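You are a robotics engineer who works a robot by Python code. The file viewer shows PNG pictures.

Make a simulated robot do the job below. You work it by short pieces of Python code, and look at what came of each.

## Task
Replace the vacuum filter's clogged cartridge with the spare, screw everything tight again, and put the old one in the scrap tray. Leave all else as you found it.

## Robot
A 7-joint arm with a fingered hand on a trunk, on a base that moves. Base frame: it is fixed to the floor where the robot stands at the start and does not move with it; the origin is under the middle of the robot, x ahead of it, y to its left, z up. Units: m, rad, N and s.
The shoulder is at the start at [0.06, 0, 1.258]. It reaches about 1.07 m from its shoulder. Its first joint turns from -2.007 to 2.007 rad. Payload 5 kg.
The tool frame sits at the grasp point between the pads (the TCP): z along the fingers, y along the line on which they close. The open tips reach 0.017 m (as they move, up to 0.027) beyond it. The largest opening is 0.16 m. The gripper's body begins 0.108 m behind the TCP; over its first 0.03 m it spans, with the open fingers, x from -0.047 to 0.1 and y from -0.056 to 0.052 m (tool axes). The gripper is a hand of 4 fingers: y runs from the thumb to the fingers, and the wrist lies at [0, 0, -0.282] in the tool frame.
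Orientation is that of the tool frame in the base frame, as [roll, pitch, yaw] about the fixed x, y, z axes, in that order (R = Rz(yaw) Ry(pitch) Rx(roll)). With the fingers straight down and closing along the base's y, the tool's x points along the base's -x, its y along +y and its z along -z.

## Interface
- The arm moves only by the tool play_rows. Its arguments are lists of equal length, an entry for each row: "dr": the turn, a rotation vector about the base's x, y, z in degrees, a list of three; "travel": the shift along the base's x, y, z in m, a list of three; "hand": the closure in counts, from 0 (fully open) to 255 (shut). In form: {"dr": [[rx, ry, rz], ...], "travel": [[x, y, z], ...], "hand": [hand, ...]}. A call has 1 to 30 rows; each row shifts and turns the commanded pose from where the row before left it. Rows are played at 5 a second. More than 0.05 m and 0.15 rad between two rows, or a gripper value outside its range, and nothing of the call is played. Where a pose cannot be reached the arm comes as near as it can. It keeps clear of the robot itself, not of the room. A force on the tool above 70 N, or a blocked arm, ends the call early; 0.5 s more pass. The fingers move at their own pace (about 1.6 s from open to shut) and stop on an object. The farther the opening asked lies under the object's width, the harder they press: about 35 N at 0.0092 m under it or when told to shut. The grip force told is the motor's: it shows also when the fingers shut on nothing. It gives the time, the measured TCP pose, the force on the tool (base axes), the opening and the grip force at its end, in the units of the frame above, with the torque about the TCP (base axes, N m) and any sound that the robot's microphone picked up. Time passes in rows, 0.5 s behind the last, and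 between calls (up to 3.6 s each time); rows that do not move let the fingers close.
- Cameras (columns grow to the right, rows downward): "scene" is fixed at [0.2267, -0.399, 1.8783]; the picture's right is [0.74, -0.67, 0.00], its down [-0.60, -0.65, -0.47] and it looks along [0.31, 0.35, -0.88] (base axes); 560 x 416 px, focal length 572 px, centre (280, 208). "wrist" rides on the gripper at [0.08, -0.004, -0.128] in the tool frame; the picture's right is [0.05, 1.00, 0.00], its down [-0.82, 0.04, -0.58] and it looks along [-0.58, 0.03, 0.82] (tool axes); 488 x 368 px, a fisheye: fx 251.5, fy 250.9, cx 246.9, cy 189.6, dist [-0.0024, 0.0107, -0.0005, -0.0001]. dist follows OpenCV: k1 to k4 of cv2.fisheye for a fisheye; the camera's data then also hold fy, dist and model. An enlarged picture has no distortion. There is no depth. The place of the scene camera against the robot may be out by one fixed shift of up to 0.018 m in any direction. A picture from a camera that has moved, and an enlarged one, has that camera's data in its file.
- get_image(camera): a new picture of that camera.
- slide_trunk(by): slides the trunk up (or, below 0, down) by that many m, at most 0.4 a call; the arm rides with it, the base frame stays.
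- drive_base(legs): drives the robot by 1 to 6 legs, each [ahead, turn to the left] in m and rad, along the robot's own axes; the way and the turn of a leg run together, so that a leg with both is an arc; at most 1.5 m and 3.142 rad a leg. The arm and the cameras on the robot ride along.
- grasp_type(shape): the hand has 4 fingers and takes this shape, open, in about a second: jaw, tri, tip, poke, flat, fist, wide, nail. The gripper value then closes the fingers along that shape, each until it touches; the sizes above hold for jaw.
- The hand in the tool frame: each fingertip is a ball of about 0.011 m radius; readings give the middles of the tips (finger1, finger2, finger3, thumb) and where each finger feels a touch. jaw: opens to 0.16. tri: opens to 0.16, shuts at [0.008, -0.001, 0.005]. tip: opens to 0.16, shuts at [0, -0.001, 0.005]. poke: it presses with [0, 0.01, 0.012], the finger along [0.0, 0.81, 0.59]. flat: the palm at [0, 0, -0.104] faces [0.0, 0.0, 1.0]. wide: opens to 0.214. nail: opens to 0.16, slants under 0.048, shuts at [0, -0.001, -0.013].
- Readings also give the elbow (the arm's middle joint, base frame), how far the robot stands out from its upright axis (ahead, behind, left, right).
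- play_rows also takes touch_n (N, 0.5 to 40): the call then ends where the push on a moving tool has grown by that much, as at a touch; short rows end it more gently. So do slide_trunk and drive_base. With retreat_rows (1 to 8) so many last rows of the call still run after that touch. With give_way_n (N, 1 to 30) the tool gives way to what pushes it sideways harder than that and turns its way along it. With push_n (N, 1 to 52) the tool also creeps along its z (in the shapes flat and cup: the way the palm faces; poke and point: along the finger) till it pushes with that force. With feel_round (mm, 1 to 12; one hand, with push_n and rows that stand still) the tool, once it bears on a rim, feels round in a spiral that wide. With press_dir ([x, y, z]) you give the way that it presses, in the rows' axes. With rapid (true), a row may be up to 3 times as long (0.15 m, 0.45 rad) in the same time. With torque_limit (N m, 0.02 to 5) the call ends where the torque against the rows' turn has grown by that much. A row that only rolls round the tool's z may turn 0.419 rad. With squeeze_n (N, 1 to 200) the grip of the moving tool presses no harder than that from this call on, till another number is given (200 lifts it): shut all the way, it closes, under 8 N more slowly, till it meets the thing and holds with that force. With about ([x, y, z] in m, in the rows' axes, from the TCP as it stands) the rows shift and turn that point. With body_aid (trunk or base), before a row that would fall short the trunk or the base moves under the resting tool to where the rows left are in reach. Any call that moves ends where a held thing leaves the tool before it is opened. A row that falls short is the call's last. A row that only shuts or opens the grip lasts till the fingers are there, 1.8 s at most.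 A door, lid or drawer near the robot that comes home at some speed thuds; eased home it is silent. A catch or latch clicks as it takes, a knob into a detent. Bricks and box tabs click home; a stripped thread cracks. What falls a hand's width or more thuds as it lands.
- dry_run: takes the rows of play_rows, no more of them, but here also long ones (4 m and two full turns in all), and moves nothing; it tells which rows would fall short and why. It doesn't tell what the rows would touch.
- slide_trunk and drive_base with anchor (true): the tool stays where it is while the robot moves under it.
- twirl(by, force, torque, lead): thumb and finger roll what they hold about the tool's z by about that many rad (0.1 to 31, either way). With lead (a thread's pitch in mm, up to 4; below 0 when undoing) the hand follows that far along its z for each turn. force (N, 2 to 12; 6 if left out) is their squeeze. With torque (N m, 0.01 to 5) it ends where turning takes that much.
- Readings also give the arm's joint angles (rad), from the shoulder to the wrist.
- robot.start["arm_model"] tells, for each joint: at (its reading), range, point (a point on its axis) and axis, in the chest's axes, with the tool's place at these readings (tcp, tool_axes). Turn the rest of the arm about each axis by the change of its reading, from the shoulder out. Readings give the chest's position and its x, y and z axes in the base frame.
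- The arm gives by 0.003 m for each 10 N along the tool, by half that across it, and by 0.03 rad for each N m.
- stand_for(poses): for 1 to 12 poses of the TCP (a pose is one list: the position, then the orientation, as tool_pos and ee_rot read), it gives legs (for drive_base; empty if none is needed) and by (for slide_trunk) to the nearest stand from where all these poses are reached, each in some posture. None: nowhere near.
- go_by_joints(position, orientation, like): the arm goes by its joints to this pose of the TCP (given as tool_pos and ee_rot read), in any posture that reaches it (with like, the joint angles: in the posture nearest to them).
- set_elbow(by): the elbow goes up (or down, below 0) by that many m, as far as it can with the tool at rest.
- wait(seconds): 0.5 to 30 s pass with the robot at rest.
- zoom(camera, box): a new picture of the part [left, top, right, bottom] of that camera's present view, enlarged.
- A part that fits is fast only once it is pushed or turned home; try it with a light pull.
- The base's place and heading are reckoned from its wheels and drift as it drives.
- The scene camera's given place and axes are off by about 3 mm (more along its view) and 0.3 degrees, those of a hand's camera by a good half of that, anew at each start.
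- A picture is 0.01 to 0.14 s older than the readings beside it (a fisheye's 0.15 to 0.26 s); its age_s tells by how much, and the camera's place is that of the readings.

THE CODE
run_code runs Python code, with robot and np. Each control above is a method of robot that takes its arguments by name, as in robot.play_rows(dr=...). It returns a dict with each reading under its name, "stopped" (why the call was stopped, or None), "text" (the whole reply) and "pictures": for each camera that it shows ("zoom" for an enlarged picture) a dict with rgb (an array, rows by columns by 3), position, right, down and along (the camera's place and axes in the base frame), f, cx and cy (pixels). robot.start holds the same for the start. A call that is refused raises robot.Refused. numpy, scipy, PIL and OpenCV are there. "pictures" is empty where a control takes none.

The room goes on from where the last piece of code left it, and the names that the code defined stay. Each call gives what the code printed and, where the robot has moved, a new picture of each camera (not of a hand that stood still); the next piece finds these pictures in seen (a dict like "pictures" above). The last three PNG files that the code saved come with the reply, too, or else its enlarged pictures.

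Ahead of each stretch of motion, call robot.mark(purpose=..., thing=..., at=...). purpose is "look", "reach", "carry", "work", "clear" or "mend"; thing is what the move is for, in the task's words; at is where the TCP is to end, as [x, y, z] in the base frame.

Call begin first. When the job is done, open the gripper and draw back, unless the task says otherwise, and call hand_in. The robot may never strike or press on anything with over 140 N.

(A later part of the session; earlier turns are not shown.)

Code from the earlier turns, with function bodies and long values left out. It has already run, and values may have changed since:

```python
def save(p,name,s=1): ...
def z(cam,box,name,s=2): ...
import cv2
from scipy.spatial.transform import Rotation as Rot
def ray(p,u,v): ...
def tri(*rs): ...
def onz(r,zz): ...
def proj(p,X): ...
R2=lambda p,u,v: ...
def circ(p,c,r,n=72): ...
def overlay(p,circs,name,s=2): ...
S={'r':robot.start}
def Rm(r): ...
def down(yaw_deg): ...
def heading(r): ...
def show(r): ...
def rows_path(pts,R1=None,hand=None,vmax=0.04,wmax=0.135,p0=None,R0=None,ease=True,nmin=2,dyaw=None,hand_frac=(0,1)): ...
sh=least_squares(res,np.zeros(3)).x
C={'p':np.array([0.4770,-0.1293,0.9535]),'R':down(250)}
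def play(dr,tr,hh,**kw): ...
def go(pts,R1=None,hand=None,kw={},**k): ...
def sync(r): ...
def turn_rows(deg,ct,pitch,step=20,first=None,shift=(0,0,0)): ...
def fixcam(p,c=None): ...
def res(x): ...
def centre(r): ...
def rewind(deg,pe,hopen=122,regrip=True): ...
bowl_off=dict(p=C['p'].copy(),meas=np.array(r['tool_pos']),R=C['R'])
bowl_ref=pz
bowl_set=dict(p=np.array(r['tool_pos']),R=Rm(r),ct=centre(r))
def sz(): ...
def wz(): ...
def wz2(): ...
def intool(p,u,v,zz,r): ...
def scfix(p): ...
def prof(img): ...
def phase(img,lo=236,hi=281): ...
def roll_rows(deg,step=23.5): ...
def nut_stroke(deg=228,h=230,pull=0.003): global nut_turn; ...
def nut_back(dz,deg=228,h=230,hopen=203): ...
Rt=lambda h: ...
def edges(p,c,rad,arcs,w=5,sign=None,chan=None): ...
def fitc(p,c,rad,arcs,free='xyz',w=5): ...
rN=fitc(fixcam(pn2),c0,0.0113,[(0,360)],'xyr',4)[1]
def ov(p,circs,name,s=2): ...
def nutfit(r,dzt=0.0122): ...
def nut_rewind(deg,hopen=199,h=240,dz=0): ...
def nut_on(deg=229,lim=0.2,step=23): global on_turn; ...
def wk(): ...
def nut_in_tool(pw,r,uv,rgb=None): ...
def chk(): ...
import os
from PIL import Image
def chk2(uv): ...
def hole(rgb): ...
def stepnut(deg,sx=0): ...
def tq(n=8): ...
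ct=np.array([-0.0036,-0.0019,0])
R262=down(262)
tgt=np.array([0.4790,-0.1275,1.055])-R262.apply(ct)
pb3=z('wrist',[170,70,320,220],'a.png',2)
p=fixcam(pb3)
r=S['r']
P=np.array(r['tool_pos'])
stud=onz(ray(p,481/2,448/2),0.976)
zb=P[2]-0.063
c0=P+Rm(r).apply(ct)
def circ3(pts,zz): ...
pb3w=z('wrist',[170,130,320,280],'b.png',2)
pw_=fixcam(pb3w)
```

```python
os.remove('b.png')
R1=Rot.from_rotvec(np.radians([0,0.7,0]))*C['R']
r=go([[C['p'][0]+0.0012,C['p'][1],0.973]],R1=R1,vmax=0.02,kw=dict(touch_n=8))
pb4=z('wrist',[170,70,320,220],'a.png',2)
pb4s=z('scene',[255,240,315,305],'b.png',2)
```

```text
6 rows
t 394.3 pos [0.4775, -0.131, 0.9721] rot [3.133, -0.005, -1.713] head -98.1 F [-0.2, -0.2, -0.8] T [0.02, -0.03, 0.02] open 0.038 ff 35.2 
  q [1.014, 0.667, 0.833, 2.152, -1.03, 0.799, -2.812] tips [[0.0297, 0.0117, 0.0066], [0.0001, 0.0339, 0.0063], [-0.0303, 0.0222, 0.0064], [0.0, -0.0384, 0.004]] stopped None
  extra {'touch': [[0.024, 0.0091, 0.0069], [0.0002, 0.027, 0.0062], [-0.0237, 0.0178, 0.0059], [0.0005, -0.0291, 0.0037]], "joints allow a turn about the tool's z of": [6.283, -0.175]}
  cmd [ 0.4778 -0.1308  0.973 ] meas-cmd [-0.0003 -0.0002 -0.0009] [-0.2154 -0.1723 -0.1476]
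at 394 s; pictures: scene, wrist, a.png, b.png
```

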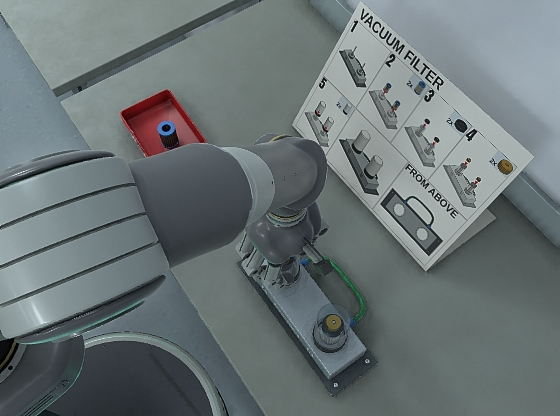

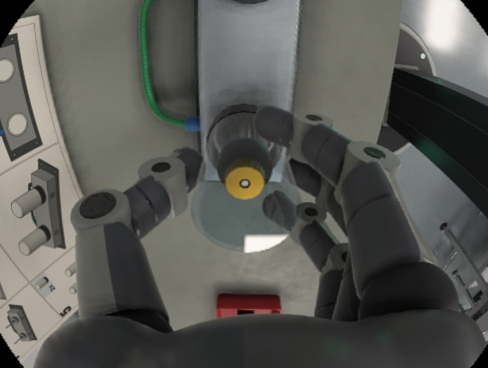

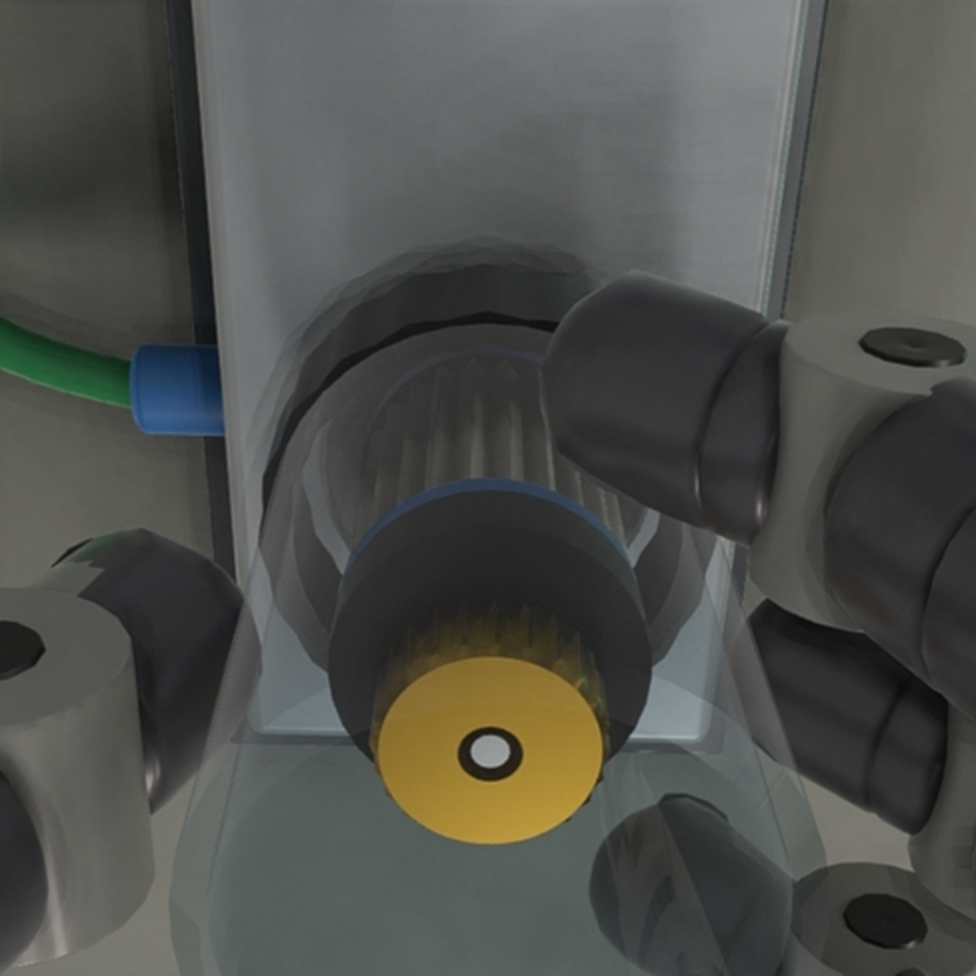

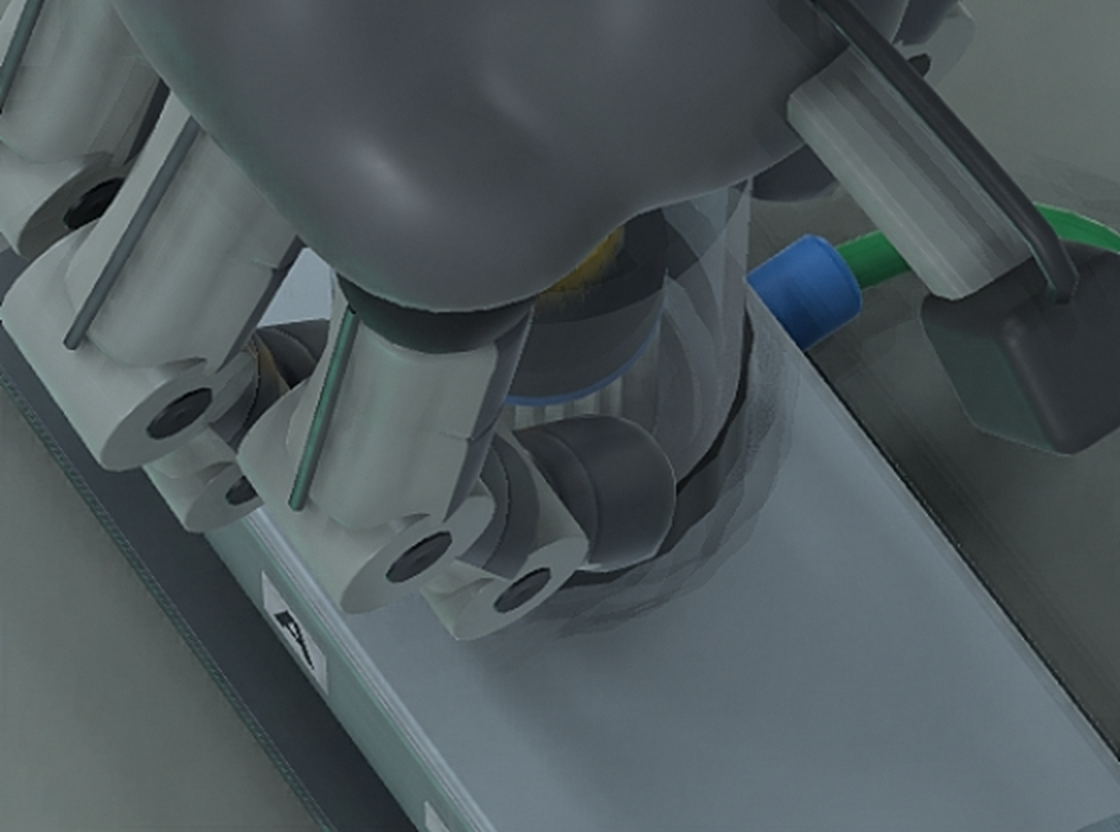

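```python
os.remove('b.png')
p=fixcam(pb4);r=S['r'];P=np.array(r['tool_pos']);zb=P[2]-0.063
print('nut',fitc(p,onz(ray(p,245,375),0.976),rN,[(0,360)],'xyz',5))
print('stud',onz(ray(p,490/2,750/2),0.976))
print('inner bottom',circ3([(304,465),(313,520),(340,570),(385,610),(440,631),(490,636),(540,628),(595,604),(632,565),(657,520)],zb))
print('outer bottom',circ3([(265,480),(280,420),(300,372),(335,320),(390,285),(440,268),(485,261),(530,268),(578,285)],zb))
print('outer top',circ3([(262,530),(272,595),(310,660),(365,700),(430,724),(490,730),(550,722),(610,695),(660,655),(700,595),(718,545)],zb+0.016))
print('neck side pts',[onz(ray(p,u/2,v/2),0.902) for u,v in [(330,470),(340,530),(648,505)]])
print('expected',P+Rm(r).apply(ct+np.array([0,0,0.063])))
```

```text
nut (array([ 0.4786, -0.1261,  0.9746]), np.float64(0.0115195439584766), 0.004, 120)
stud [ 0.4785 -0.1276  0.976 ]
inner bottom (array([ 0.4789, -0.1288]), np.float64(0.025085054597651486))
outer bottom (array([ 0.4786, -0.1273]), np.float64(0.03035320648046186))
outer top (array([ 0.4789, -0.1272]), np.float64(0.029758485230721447))
neck side pts [array([ 0.5012, -0.1291,  0.902 ]), array([ 0.5012, -0.1197,  0.902 ]), array([ 0.456 , -0.1194,  0.902 ])]
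expected [ 0.4793 -0.1279  0.9091]
at 394 s; pictures: none, as the robot has not moved
```

```python
os.remove('a.png')
r=play([[0,0,0]]*8,[[0,0,-0.003]]*3+[[0,0,-0.0015]]*5,[255]*8,touch_n=4)
pb5=z('wrist',[170,70,320,220],'a.png',1)
```

```text
t 396.2 pos [0.4788, -0.1305, 0.9593] rot [3.129, -0.005, -1.713] head -98.1 F [0.3, 0.5, 0.8] T [-0.02, 0.11, 0.03] open 0.0382 ff 34.7 
  q [0.99, 0.693, 0.805, 2.149, -1.051, 0.78, -2.784] tips [[0.0297, 0.0117, 0.0066], [0.0001, 0.0339, 0.0063], [-0.0303, 0.0222, 0.0064], [0.0, -0.0384, 0.004]] stopped stopped in row 7: the force on the tool changed by as much as was asked; the commanded pose now lies on the row's line, as far along as the tool got
  extra {'touch': [[0.0241, 0.0081, 0.0075], [-0.0007, 0.0262, 0.0063], [-0.0242, 0.0183, 0.0061], [-0.0002, -0.0297, 0.0038]], "joints allow a turn about the tool's z of": [6.283, -0.349], 'stopped in row 7': "the force on the tool changed by as much as was asked; the commanded pose now lies on the row's line, as far along as the tool got"}
  cmd [ 0.4788 -0.1305  0.9593] meas-cmd [0. 0. 0.] [0. 0. 0.]
at 396 s; pictures: scene, wrist, a.png
```

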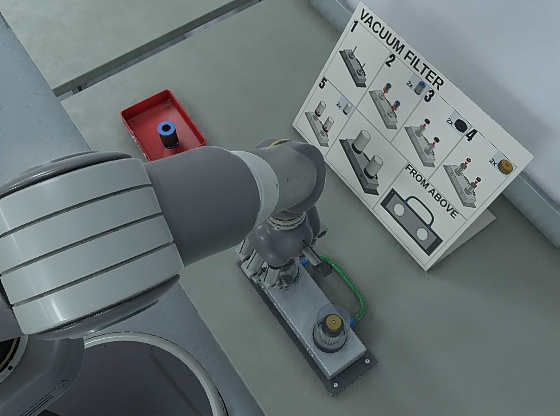

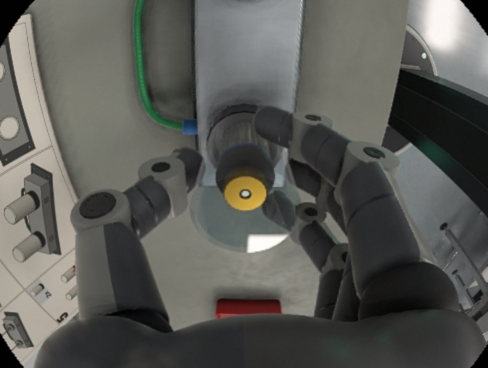

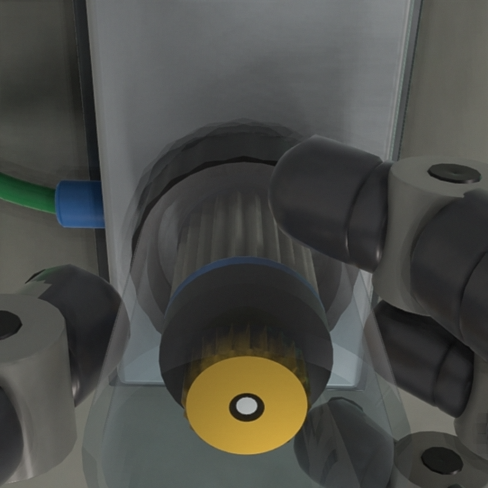

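```python
robot.mark(purpose='work',thing='clear bowl',at=[0.4788,-0.1275,0.953])
ct=np.array([-0.0034,-0.0012,0])
dr,tr=turn_rows(-180,ct,0.002,step=20)
tr[0]=tr[0]+np.array([0,0,-0.001])
try:
    r=play(dr,tr,[255]*len(dr),torque_limit=0.25)
except robot.Refused as e: print(e)
pb6=z('wrist',[170,70,320,220],'a.png',1)
```

```text
t 398.6 pos [0.4815, -0.1228, 0.9581] rot [3.125, -0.005, 1.424] head 81.6 F [1.5, 0.2, 2.0] T [0.06, 0.0, 0.06] open 0.0384 ff 34.9 
  q [0.429, 0.517, 0.154, 2.166, -0.291, 0.525, -0.141] tips [[0.0297, 0.0117, 0.0066], [0.0001, 0.0339, 0.0063], [-0.0303, 0.0222, 0.0064], [0.0, -0.0384, 0.004]] stopped None
  extra {'touch': [[0.0238, 0.0081, 0.0072], [0.0004, 0.0277, 0.0059], [-0.0237, 0.0175, 0.0053], [0.0001, -0.0301, 0.004]], "joints allow a turn about the tool's z of": [4.887, -3.491]}
  cmd [ 0.4821 -0.1241  0.9573] meas-cmd [-0.0006  0.0013  0.0008] [-0.033  -0.2268 -0.2643]
at 399 s; pictures: scene, wrist, a.png
```

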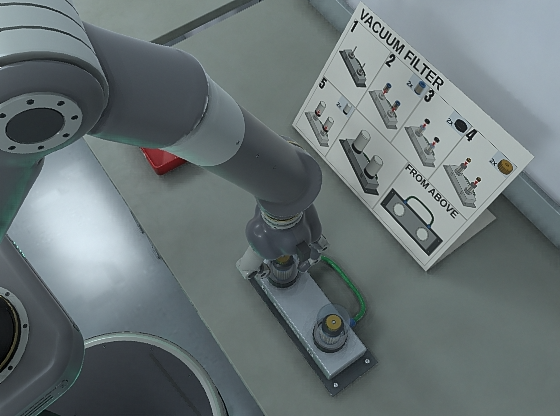

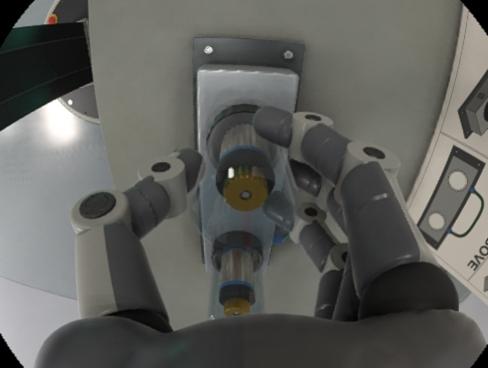

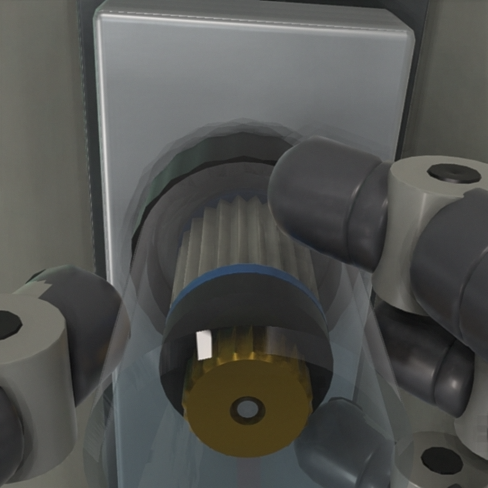

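```python
dr,tr=turn_rows(-190,ct,0.002,step=20,shift=(0,0,-0.0003))
r=play(dr,tr,[255]*len(dr),torque_limit=0.25)
pb7=z('wrist',[170,70,320,220],'a.png',1)
```

```text
t 401.1 pos [0.4781, -0.1294, 0.9584] rot [3.131, -0.003, -1.89] head -108.3 F [-1.2, 0.9, 3.2] T [0.0, 0.05, 0.05] open 0.0384 ff 35.0 
  q [-0.286, 0.641, -0.675, 2.149, 0.536, 0.698, 2.372] tips [[0.0307, 0.011, 0.0069], [0.0001, 0.0339, 0.0063], [-0.0303, 0.0222, 0.0064], [0.0, -0.0384, 0.004]] stopped None
  extra {'touch': [[0.024, 0.0082, 0.0073], [0.0001, 0.0257, 0.0069], [-0.0243, 0.0176, 0.006], [0.001, -0.0303, 0.004]], "joints allow a turn about the tool's z of": [1.745, -6.283]}
  cmd [ 0.4783 -0.1302  0.9559] meas-cmd [-0.0002  0.0008  0.0025] [ 0.073  -0.1447 -0.1409]
at 401 s; pictures: scene, wrist, a.png
```

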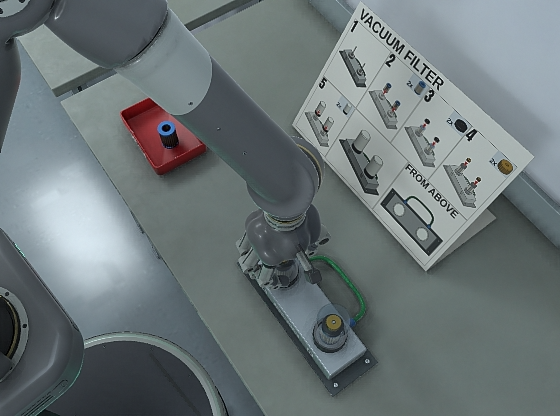

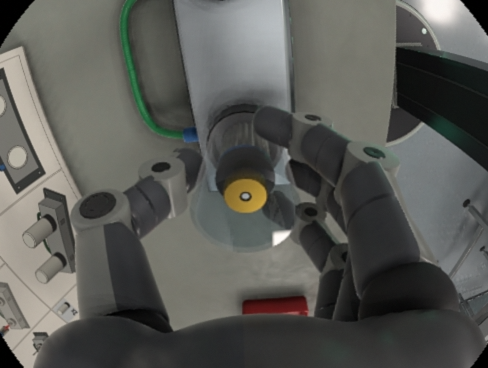

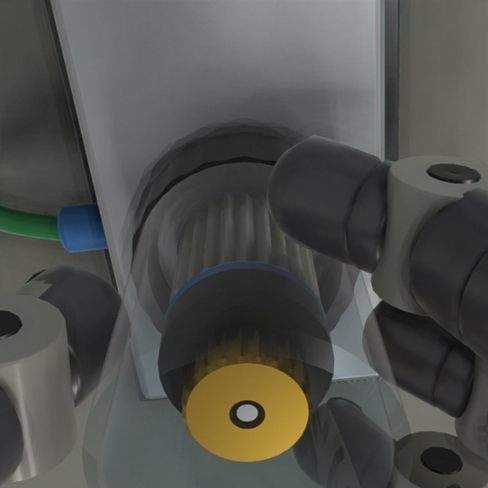

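```python
def rew(deg,pe,hopen=122):
    d=np.array(pe)-C['p']
    dr,tr=turn_rows(deg,np.zeros(3),0,step=23.5,shift=d);n=len(dr)
    hh=[hopen]*(n-2)+[130,145]
    return play([[0,0,0]]+dr+[[0,0,0]]*3,[[0,0,0]]+tr+[[0,0,0]]*3,[hopen]+hh+[255]*3)
r=rew(368,[0.4778,-0.1275,0.9565])
print(centre(r))
pb8=z('wrist',[170,70,320,220],'a.png',1)
```

```text
t 408.0 pos [0.4775, -0.1259, 0.9571] rot [3.13, 0.0, -1.75] head -100.3 F [-0.7, 0.6, 0.5] T [-0.02, 0.0, 0.03] open 0.0455 ff 0.0 
  q [0.986, 0.693, 0.801, 2.154, -1.045, 0.77, -2.744] tips [[0.03, 0.021, 0.0061], [0.0003, 0.0356, 0.0075], [-0.0297, 0.0215, 0.0063], [0.0007, -0.0426, 0.0039]] stopped None
  extra {'mean force': [-0.17, 0.21, 0.05], 'touch': [None, None, [-0.0218, 0.0151, 0.0064], None], "joints allow a turn about the tool's z of": [6.283, -0.349]}
  cmd [ 0.4778 -0.1275  0.9565] meas-cmd [-0.0003  0.0016  0.0006] [ 0.2718 -0.1072 -0.1198]
[-0.     -0.0026  0.    ]
at 408 s; pictures: scene, wrist, a.png
```

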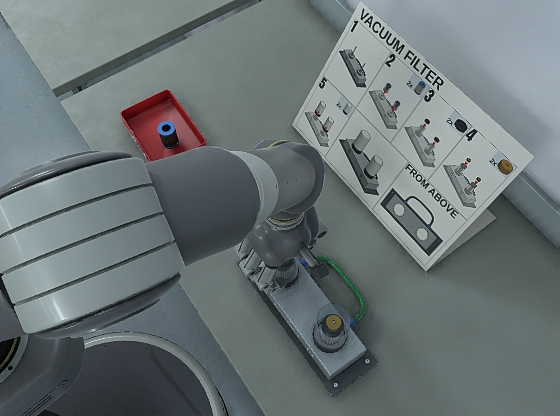

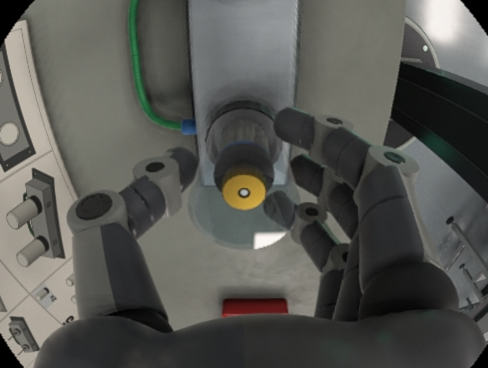

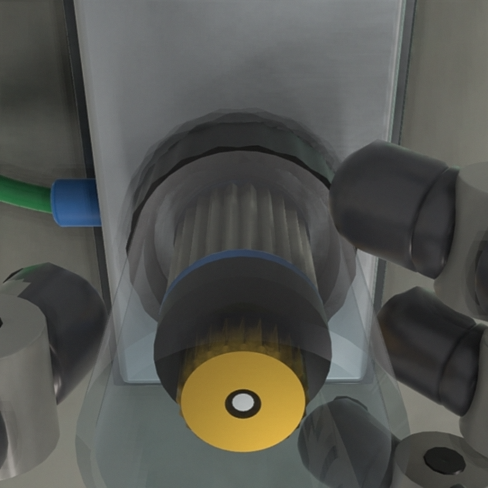

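```python
ct=np.array([0.0,-0.0015,0])
dr,tr=turn_rows(-375,ct,0.002,step=20)
r=play([[0,0,0]]*4+dr,[[0,0,0]]*4+tr,[255]*(len(dr)+4),torque_limit=0.3)
print(centre(r))
pb9=z('wrist',[170,70,320,220],'a.png',1)
```

```text
t 413.3 pos [0.4779, -0.1274, 0.9541] rot [3.128, -0.004, -2.012] head -115.3 F [0.5, 0.6, 1.1] T [0.04, 0.1, 0.0] open 0.0397 ff 24.3 
  q [-0.309, 0.653, -0.695, 2.149, 0.56, 0.709, 2.475] tips [[0.0296, 0.016, 0.0059], [0.0003, 0.0345, 0.0059], [-0.0304, 0.0169, 0.0062], [-0.0006, -0.0393, 0.0028]] stopped None
  extra {'touch': [[0.0241, 0.012, 0.0049], [0.0002, 0.0255, 0.0062], [-0.0236, 0.0138, 0.0064], [-0.0008, -0.0296, 0.0037]], "joints allow a turn about the tool's z of": [1.571, -6.283]}
  cmd [ 0.4779 -0.1271  0.9544] meas-cmd [-0.     -0.0003 -0.0003] [ 0.0762  0.0274 -0.1317]
[-0.0006  0.0006  0.    ]
at 413 s; pictures: scene, wrist, a.png
```

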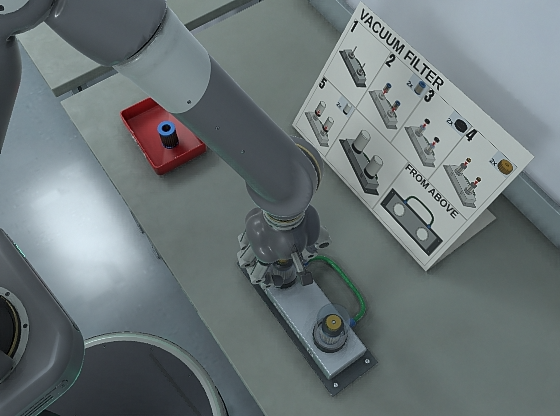

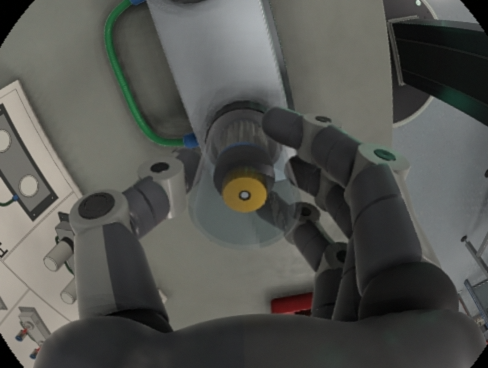

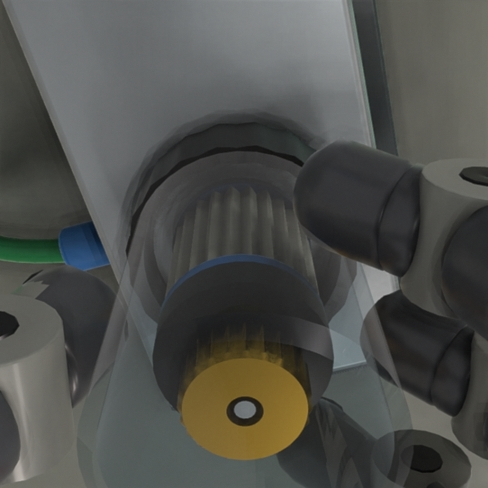

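```python
r=rew(376,[0.4778,-0.1275,0.9545])
dr,tr=turn_rows(-240,ct,0.002,step=20)
r=play([[0,0,0]]*7+dr,[[0,0,0]]*7+tr,[255]*(len(dr)+7),torque_limit=0.25)
print(centre(r))
pb10=z('wrist',[170,70,320,220],'a.png',1)
```

```text
t 420.0 pos [0.4774, -0.1278, 0.9542] rot [3.13, -0.003, -1.732] head -99.2 F [0.5, 0.4, -0.6] T [0.02, -0.01, 0.0] open 0.048 ff 0.1 
  q [0.984, 0.702, 0.801, 2.154, -1.065, 0.77, -2.745] tips [[0.0299, 0.0216, 0.0062], [0.0004, 0.0362, 0.0066], [-0.0294, 0.0261, 0.0071], [0.0002, -0.0438, 0.0041]] stopped None
  extra {'mean force': [-0.49, -0.04, 0.08], 'touch': [[0.0237, 0.0141, 0.0056], None, None, None], "joints allow a turn about the tool's z of": [6.283, -0.349]}
  cmd [ 0.4778 -0.1275  0.9545] meas-cmd [-0.0004 -0.0003 -0.0003] [ 0.104  -0.0749 -0.0884]
t 424.4 pos [0.4813, -0.1286, 0.9536] rot [3.125, -0.002, 0.358] head 20.5 F [1.0, -2.5, -0.1] T [-0.04, -0.02, 0.07] open 0.0413 ff 35.4 
  q [0.213, 0.529, -0.087, 2.162, -0.051, 0.51, 0.724] tips [[0.03, 0.0179, 0.005], [0.0, 0.0345, 0.0064], [-0.0302, 0.0167, 0.0062], [-0.0004, -0.0406, 0.0036]] stopped None
  extra {'touch': [[0.0242, 0.0143, 0.0056], [-0.0007, 0.0274, 0.006], [-0.024, 0.0117, 0.0054], [0.0012, -0.0314, 0.0026]], "joints allow a turn about the tool's z of": [3.84, -4.538]}
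  cmd [ 0.4798 -0.1291  0.9532] meas-cmd [0.0015 0.0005 0.0004] [-0.2751  0.0799 -0.3412]
[ 0.0003 -0.0004  0.    ]
at 424 s; pictures: scene, wrist, a.png
```

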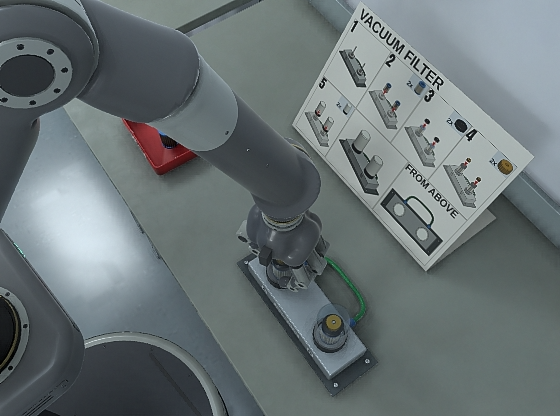

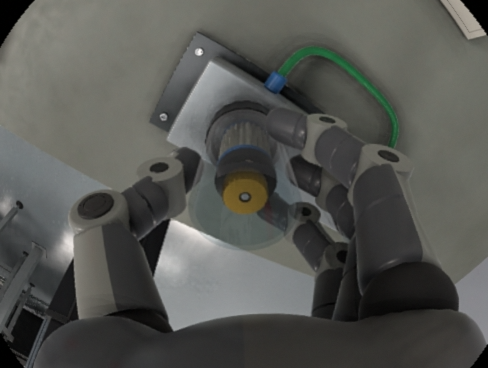

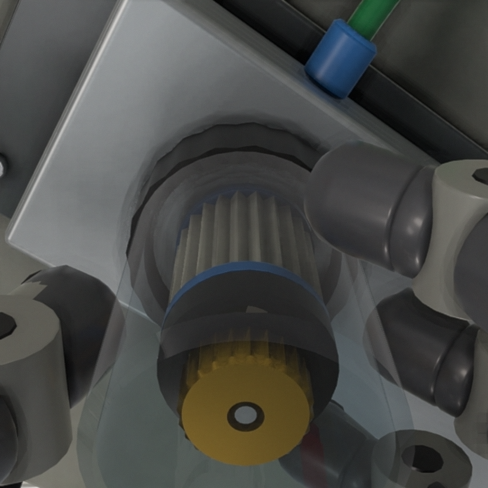

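```python
dr,tr=turn_rows(-160,ct,0.002,step=7)
r=play(dr,tr,[255]*len(dr),torque_limit=0.33)
print(centre(r))
pb11=z('wrist',[170,70,320,220],'a.png',1)
```

```text
t 428.1 pos [0.4769, -0.1283, 0.9514] rot [3.126, 0.001, -1.32] head -75.6 F [-0.2, -0.7, -0.6] T [-0.06, 0.11, 0.03] open 0.0411 ff 35.1 
  q [-0.155, 0.595, -0.51, 2.149, 0.386, 0.623, 1.97] tips [[0.03, 0.0179, 0.005], [0.0, 0.0345, 0.0064], [-0.0302, 0.0167, 0.0062], [-0.0004, -0.0406, 0.0036]] stopped stopped in row 15: the torque grew by the amount asked; the commanded pose is now the measured one
  extra {'touch': [[0.0225, 0.0152, 0.0057], [-0.0008, 0.0264, 0.0062], [-0.0245, 0.0124, 0.0054], [0.0009, -0.0305, 0.0033]], "joints allow a turn about the tool's z of": [2.269, -6.109], 'stopped in row 15': 'the torque grew by the amount asked; the commanded pose is now the measured one'}
  cmd [ 0.4769 -0.1283  0.9514] meas-cmd [0. 0. 0.] [0. 0. 0.]
[ 0.0003 -0.0004  0.    ]
at 428 s; pictures: scene, wrist, a.png
```

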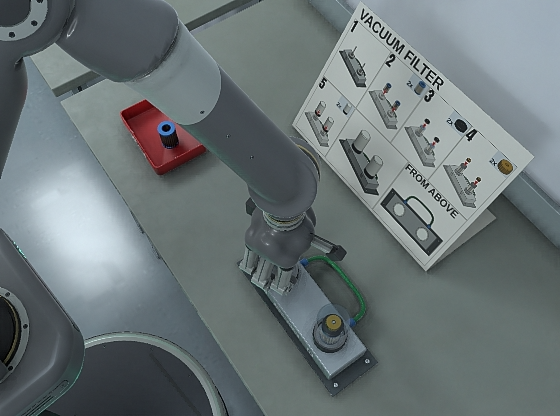

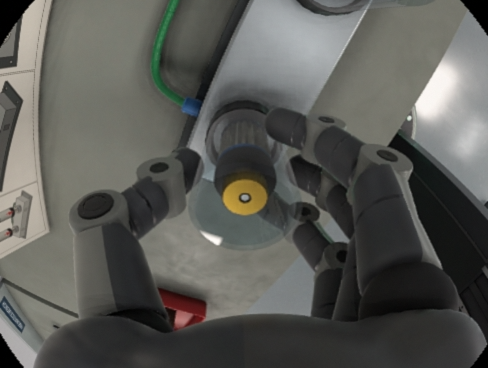

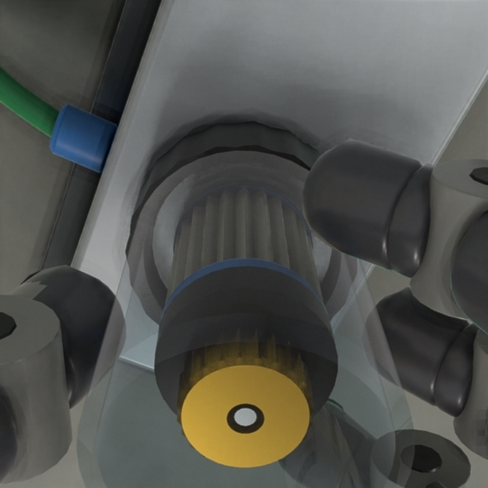

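```python
dr,tr=turn_rows(-8,ct,0.002,step=4)
r=play(dr+[[0,0,0]]*2,tr+[[0,0,0]]*2,[255]*(len(dr)+2))
pb12=z('wrist',[170,70,320,220],'a.png',1)
Image.fromarray(np.hstack([pb11['rgb'],pb12['rgb']])).save('a.png')
```

```text
t 429.0 pos [0.4789, -0.1287, 0.9519] rot [3.125, 0.004, -1.425] head -81.6 F [1.4, -2.8, -0.3] T [0.0, 0.11, 1.17] open 0.0412 ff 35.1 
  q [-0.173, 0.604, -0.534, 2.145, 0.414, 0.641, 2.039] tips [[0.0304, 0.0164, 0.0059], [-0.0001, 0.0351, 0.0058], [-0.0299, 0.0185, 0.007], [-0.0004, -0.0406, 0.0036]] stopped None
  extra {'mean force': [0.34, -3.14, 0.09], 'touch': [[0.0247, 0.0132, 0.0067], [-0.0016, 0.0268, 0.0052], [-0.0248, 0.0135, 0.0077], [-0.0009, -0.031, 0.0034]], "joints allow a turn about the tool's z of": [2.094, -6.283]}
  cmd [ 0.4769 -0.1281  0.9514] meas-cmd [ 0.002  -0.0006  0.0005] [0.1631 0.0789 1.9841]
at 429 s; pictures: scene, wrist, a.png
```

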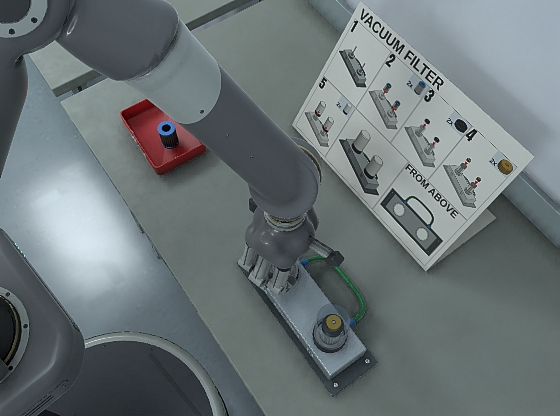

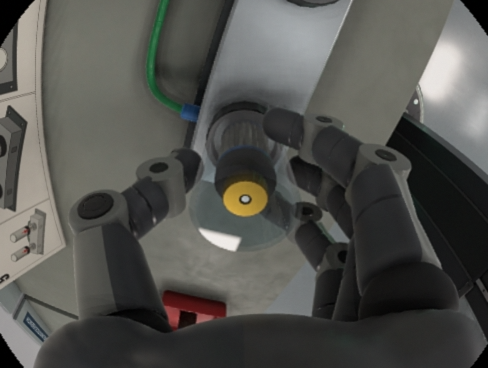

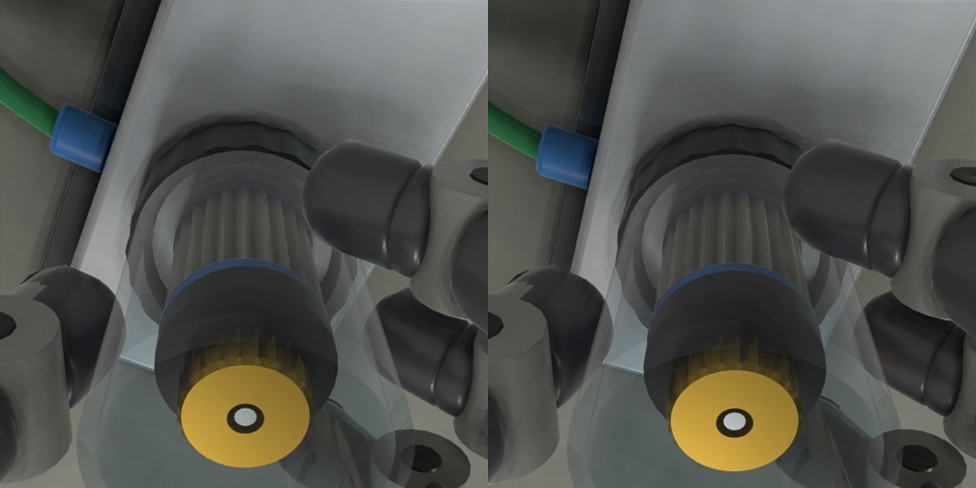

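```python
print(S['r']['text'])
os.remove('a.png')
robot.mark(purpose='clear',thing='clear bowl',at=[0.45,-0.01,1.13])
dr,tr,hh=rows_path([[0.4775,-0.128,1.06],[0.45,-0.01,1.13]],hand=0,p0=C['p'],R0=C['R'],vmax=0.035,hand_frac=(0.45,1))
hh=[int(110*h/255) for h in hh]
r=play([[0,0,0]]+dr,[[0,0,0]]+tr,[110]+hh)
f1=z('scene',[235,225,385,400],'a.png',2)
f2=z('scene',[110,80,220,185],'b.png',1)
```

```text
clock: 429.0
tool_pos: [0.4789, -0.1287, 0.9519]
ee_rot: [3.125, 0.004, -1.425]
contact_force: [1.4, -2.8, -0.3]
mean force: [0.34, -3.14, 0.09]
torque: [0.0, 0.11, 1.17]
opening: 0.0412
finger_force: 35.1
shape: jaw
fingertips: [[0.0304, 0.0164, 0.0059], [-0.0001, 0.0351, 0.0058], [-0.0299, 0.0185, 0.007], [-0.0004, -0.0406, 0.0036]]
touch: [[0.0247, 0.0132, 0.0067], [-0.0016, 0.0268, 0.0052], [-0.0248, 0.0135, 0.0077], [-0.0009, -0.031, 0.0034]]
joint angles: [-0.173, 0.604, -0.534, 2.145, 0.414, 0.641, 2.039]
elbow: [0.3081, 0.0219, 1.5522]
joints allow a turn about the tool's z of: [2.094, -6.283]
trunk travel left (down, up): [-0.864, 0.126]
robot x, y, heading: [-0.0004, -0.0012, 0.001]
stands out: [0.569, 0.302, 0.345, 0.345]
chest position: [0.0002, 0.0003, 1.2551]
chest axes: [[1.0, 0.0, -0.0002], [0.0, 1.0, 0.0002], [0.0002, -0.0002, 1.0]]
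t 432.5 pos [0.4495, -0.0096, 1.132] rot [3.132, 0.001, -1.465] head -83.9 F [0.9, -0.3, 0.0] T [-0.03, 0.02, -0.01] open 0.1574 ff 0.0 
  q [-0.73, 0.105, -0.785, 2.201, -0.18, 1.028, 2.644] tips [[0.0299, 0.0884, 0.0069], [0.0001, 0.0879, 0.0076], [-0.0309, 0.0872, 0.0059], [0.0009, -0.0902, 0.005]] stopped None
  extra {"joints allow a turn about the tool's z of": [0.349, -5.585]}
  cmd [ 0.45 -0.01  1.13] meas-cmd [-0.0005  0.0004  0.002 ] [ 0.0372 -0.3418 -0.3082]
at 433 s; pictures: scene, wrist, a.png, b.png
```

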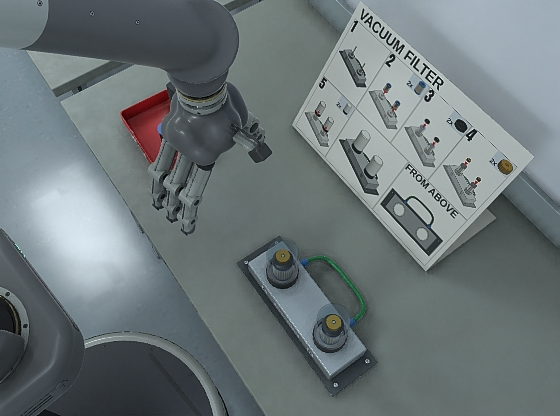

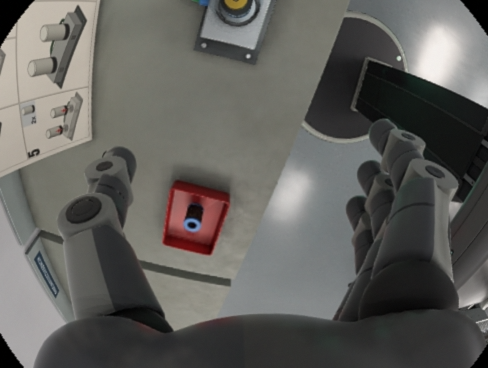

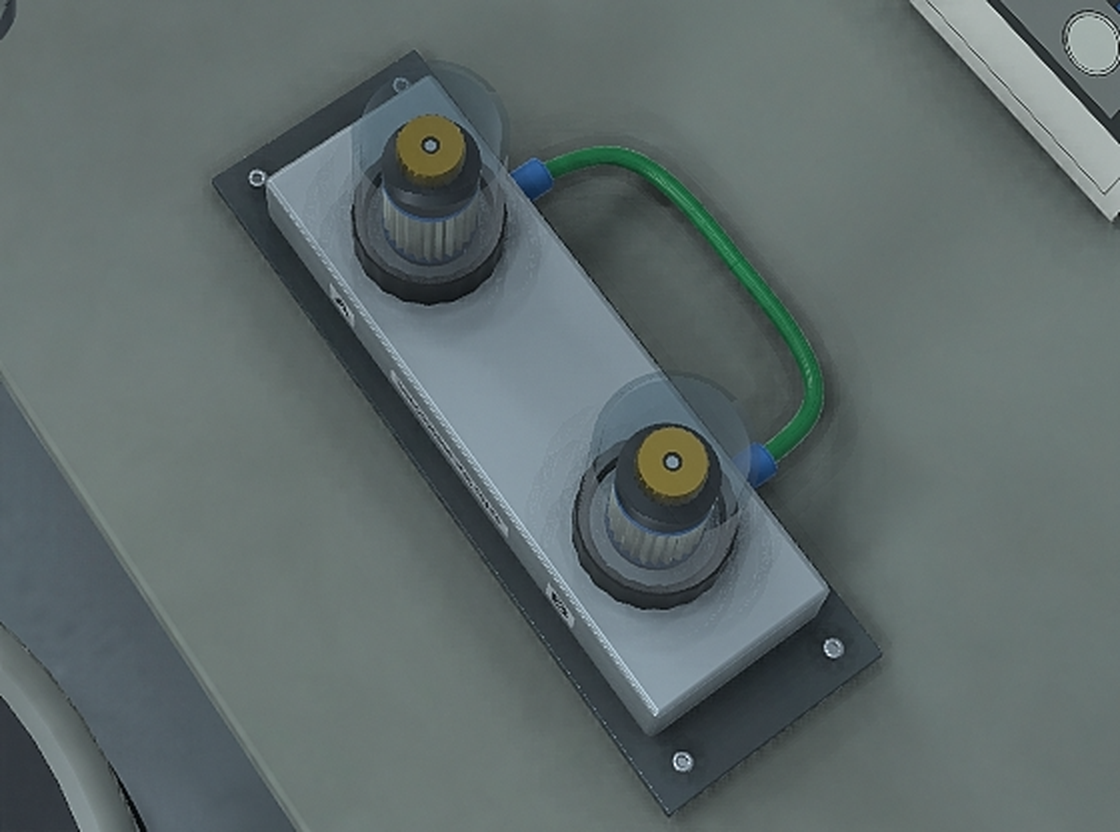

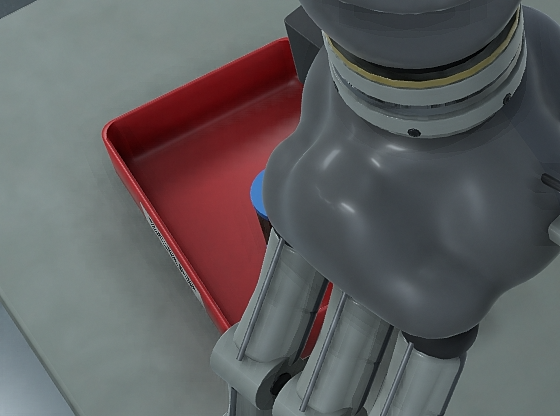

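```python
os.remove('a.png');os.remove('b.png')
s0_=robot.start['pictures']['scene'];s1_=robot.get_image(camera='scene')['pictures']['scene']
Image.fromarray(np.hstack([s0_['rgb'],s1_['rgb']])).save('a.png')
now_=z('scene',[258,235,312,298],'t.png',1);os.remove('t.png')
# warp the first enlarged picture of A into the present one's view
def warp(src,dst):
    h,w=dst['rgb'].shape[:2];u,v=np.meshgrid(np.arange(w)+.5,np.arange(h)+.5)
    D=np.array(dst['along'])+((u-dst['cx'])/dst['f'])[...,None]*np.array(dst['right'])+((v-dst['cy'])/dst['f'])[...,None]*np.array(dst['down'])
    zc=D@np.array(src['along']);mx=src['cx']+src['f']*(D@np.array(src['right']))/zc-.5;my=src['cy']+src['f']*(D@np.array(src['down']))/zc-.5
    return cv2.remap(src['rgb'],mx.astype(np.float32),my.astype(np.float32),cv2.INTER_CUBIC)
for nm in ('pA','pB','pC','pD'):
    q=globals()[nm];print(nm,np.round(q['position'],3),round(q['f']),np.round(proj(q,np.array([0.4785,-0.1273,0.93])-sh)))
best=[globals()[nm] for nm in ('pA','pB','pC','pD') if np.linalg.norm(np.array(globals()[nm]['position'])-np.array(now_['position']))<1e-3 and (lambda uv:0<uv[0]<560 and 0<uv[1]<416)(proj(globals()[nm],np.array([0.4785,-0.1273,0.93])-sh))]
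best=max(best,key=lambda q:q['f']) if best else s0_
Image.fromarray(np.clip(np.hstack([warp(best,now_),now_['rgb']])*1.3,0,255).astype(np.uint8)).resize((1680,624),Image.LANCZOS).save('b.png')
_=z('wrist',[150,165,245,265],'c.png',1)
```

```text
pA [ 0.227 -0.399  1.878] 3548 [267. 190.]
pB [ 0.227 -0.399  1.878] 3548 [ -31. -195.]
pC [ 0.227 -0.399  1.878] 3548 [-106. -462.]
pD [ 0.227 -0.399  1.878] 2377 [750. 772.]
at 433 s; pictures: a.png, b.png, c.png
```

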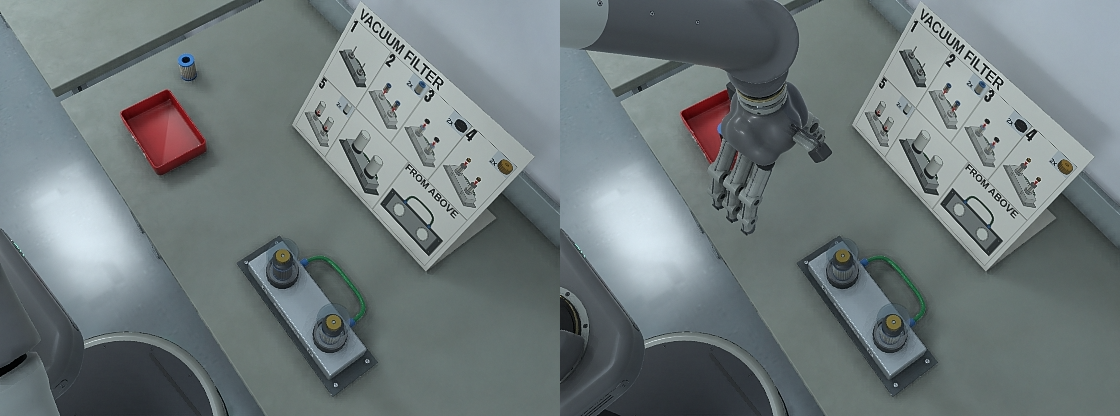

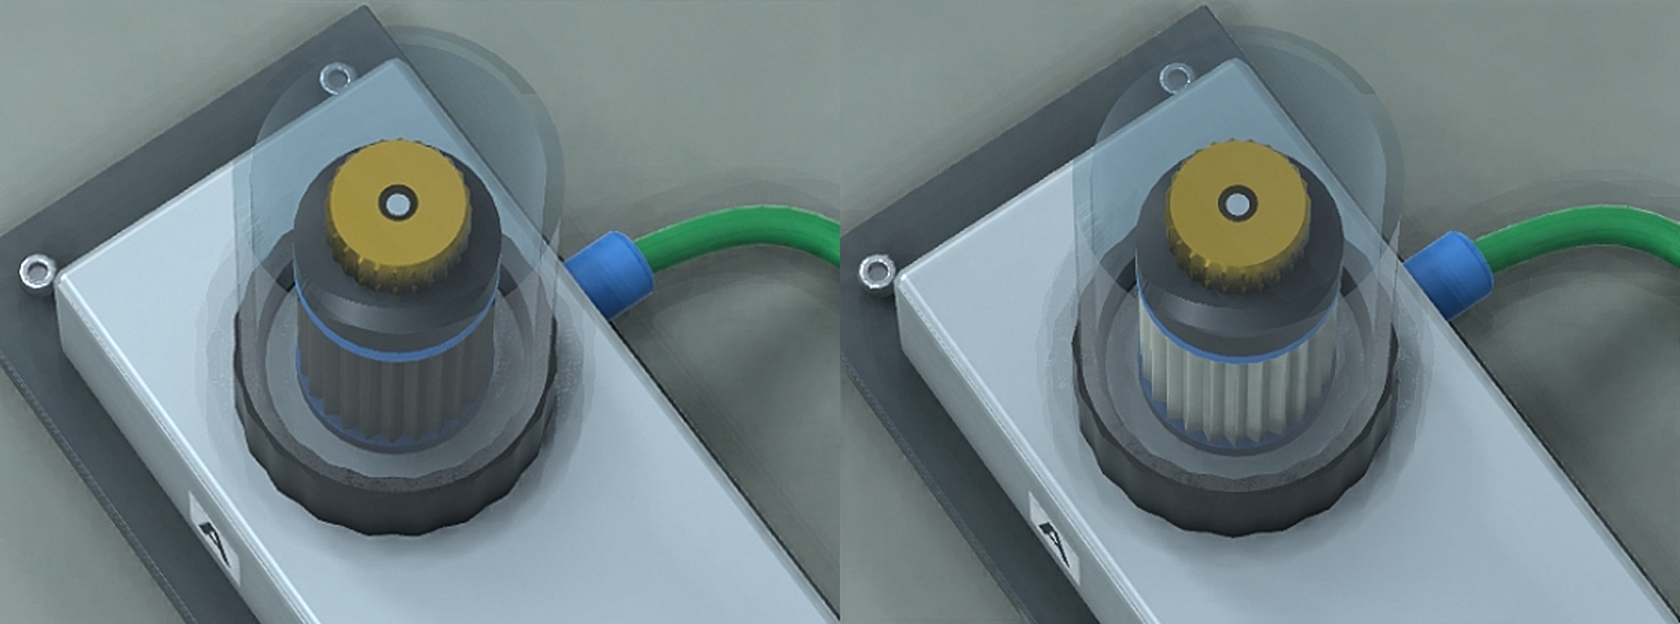

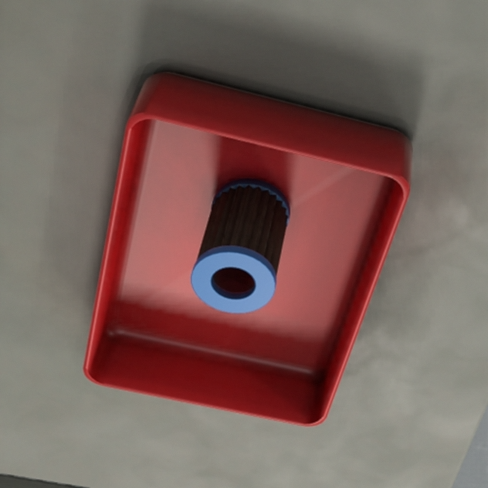

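Request:
hand_in()

```text
Handed in.
```

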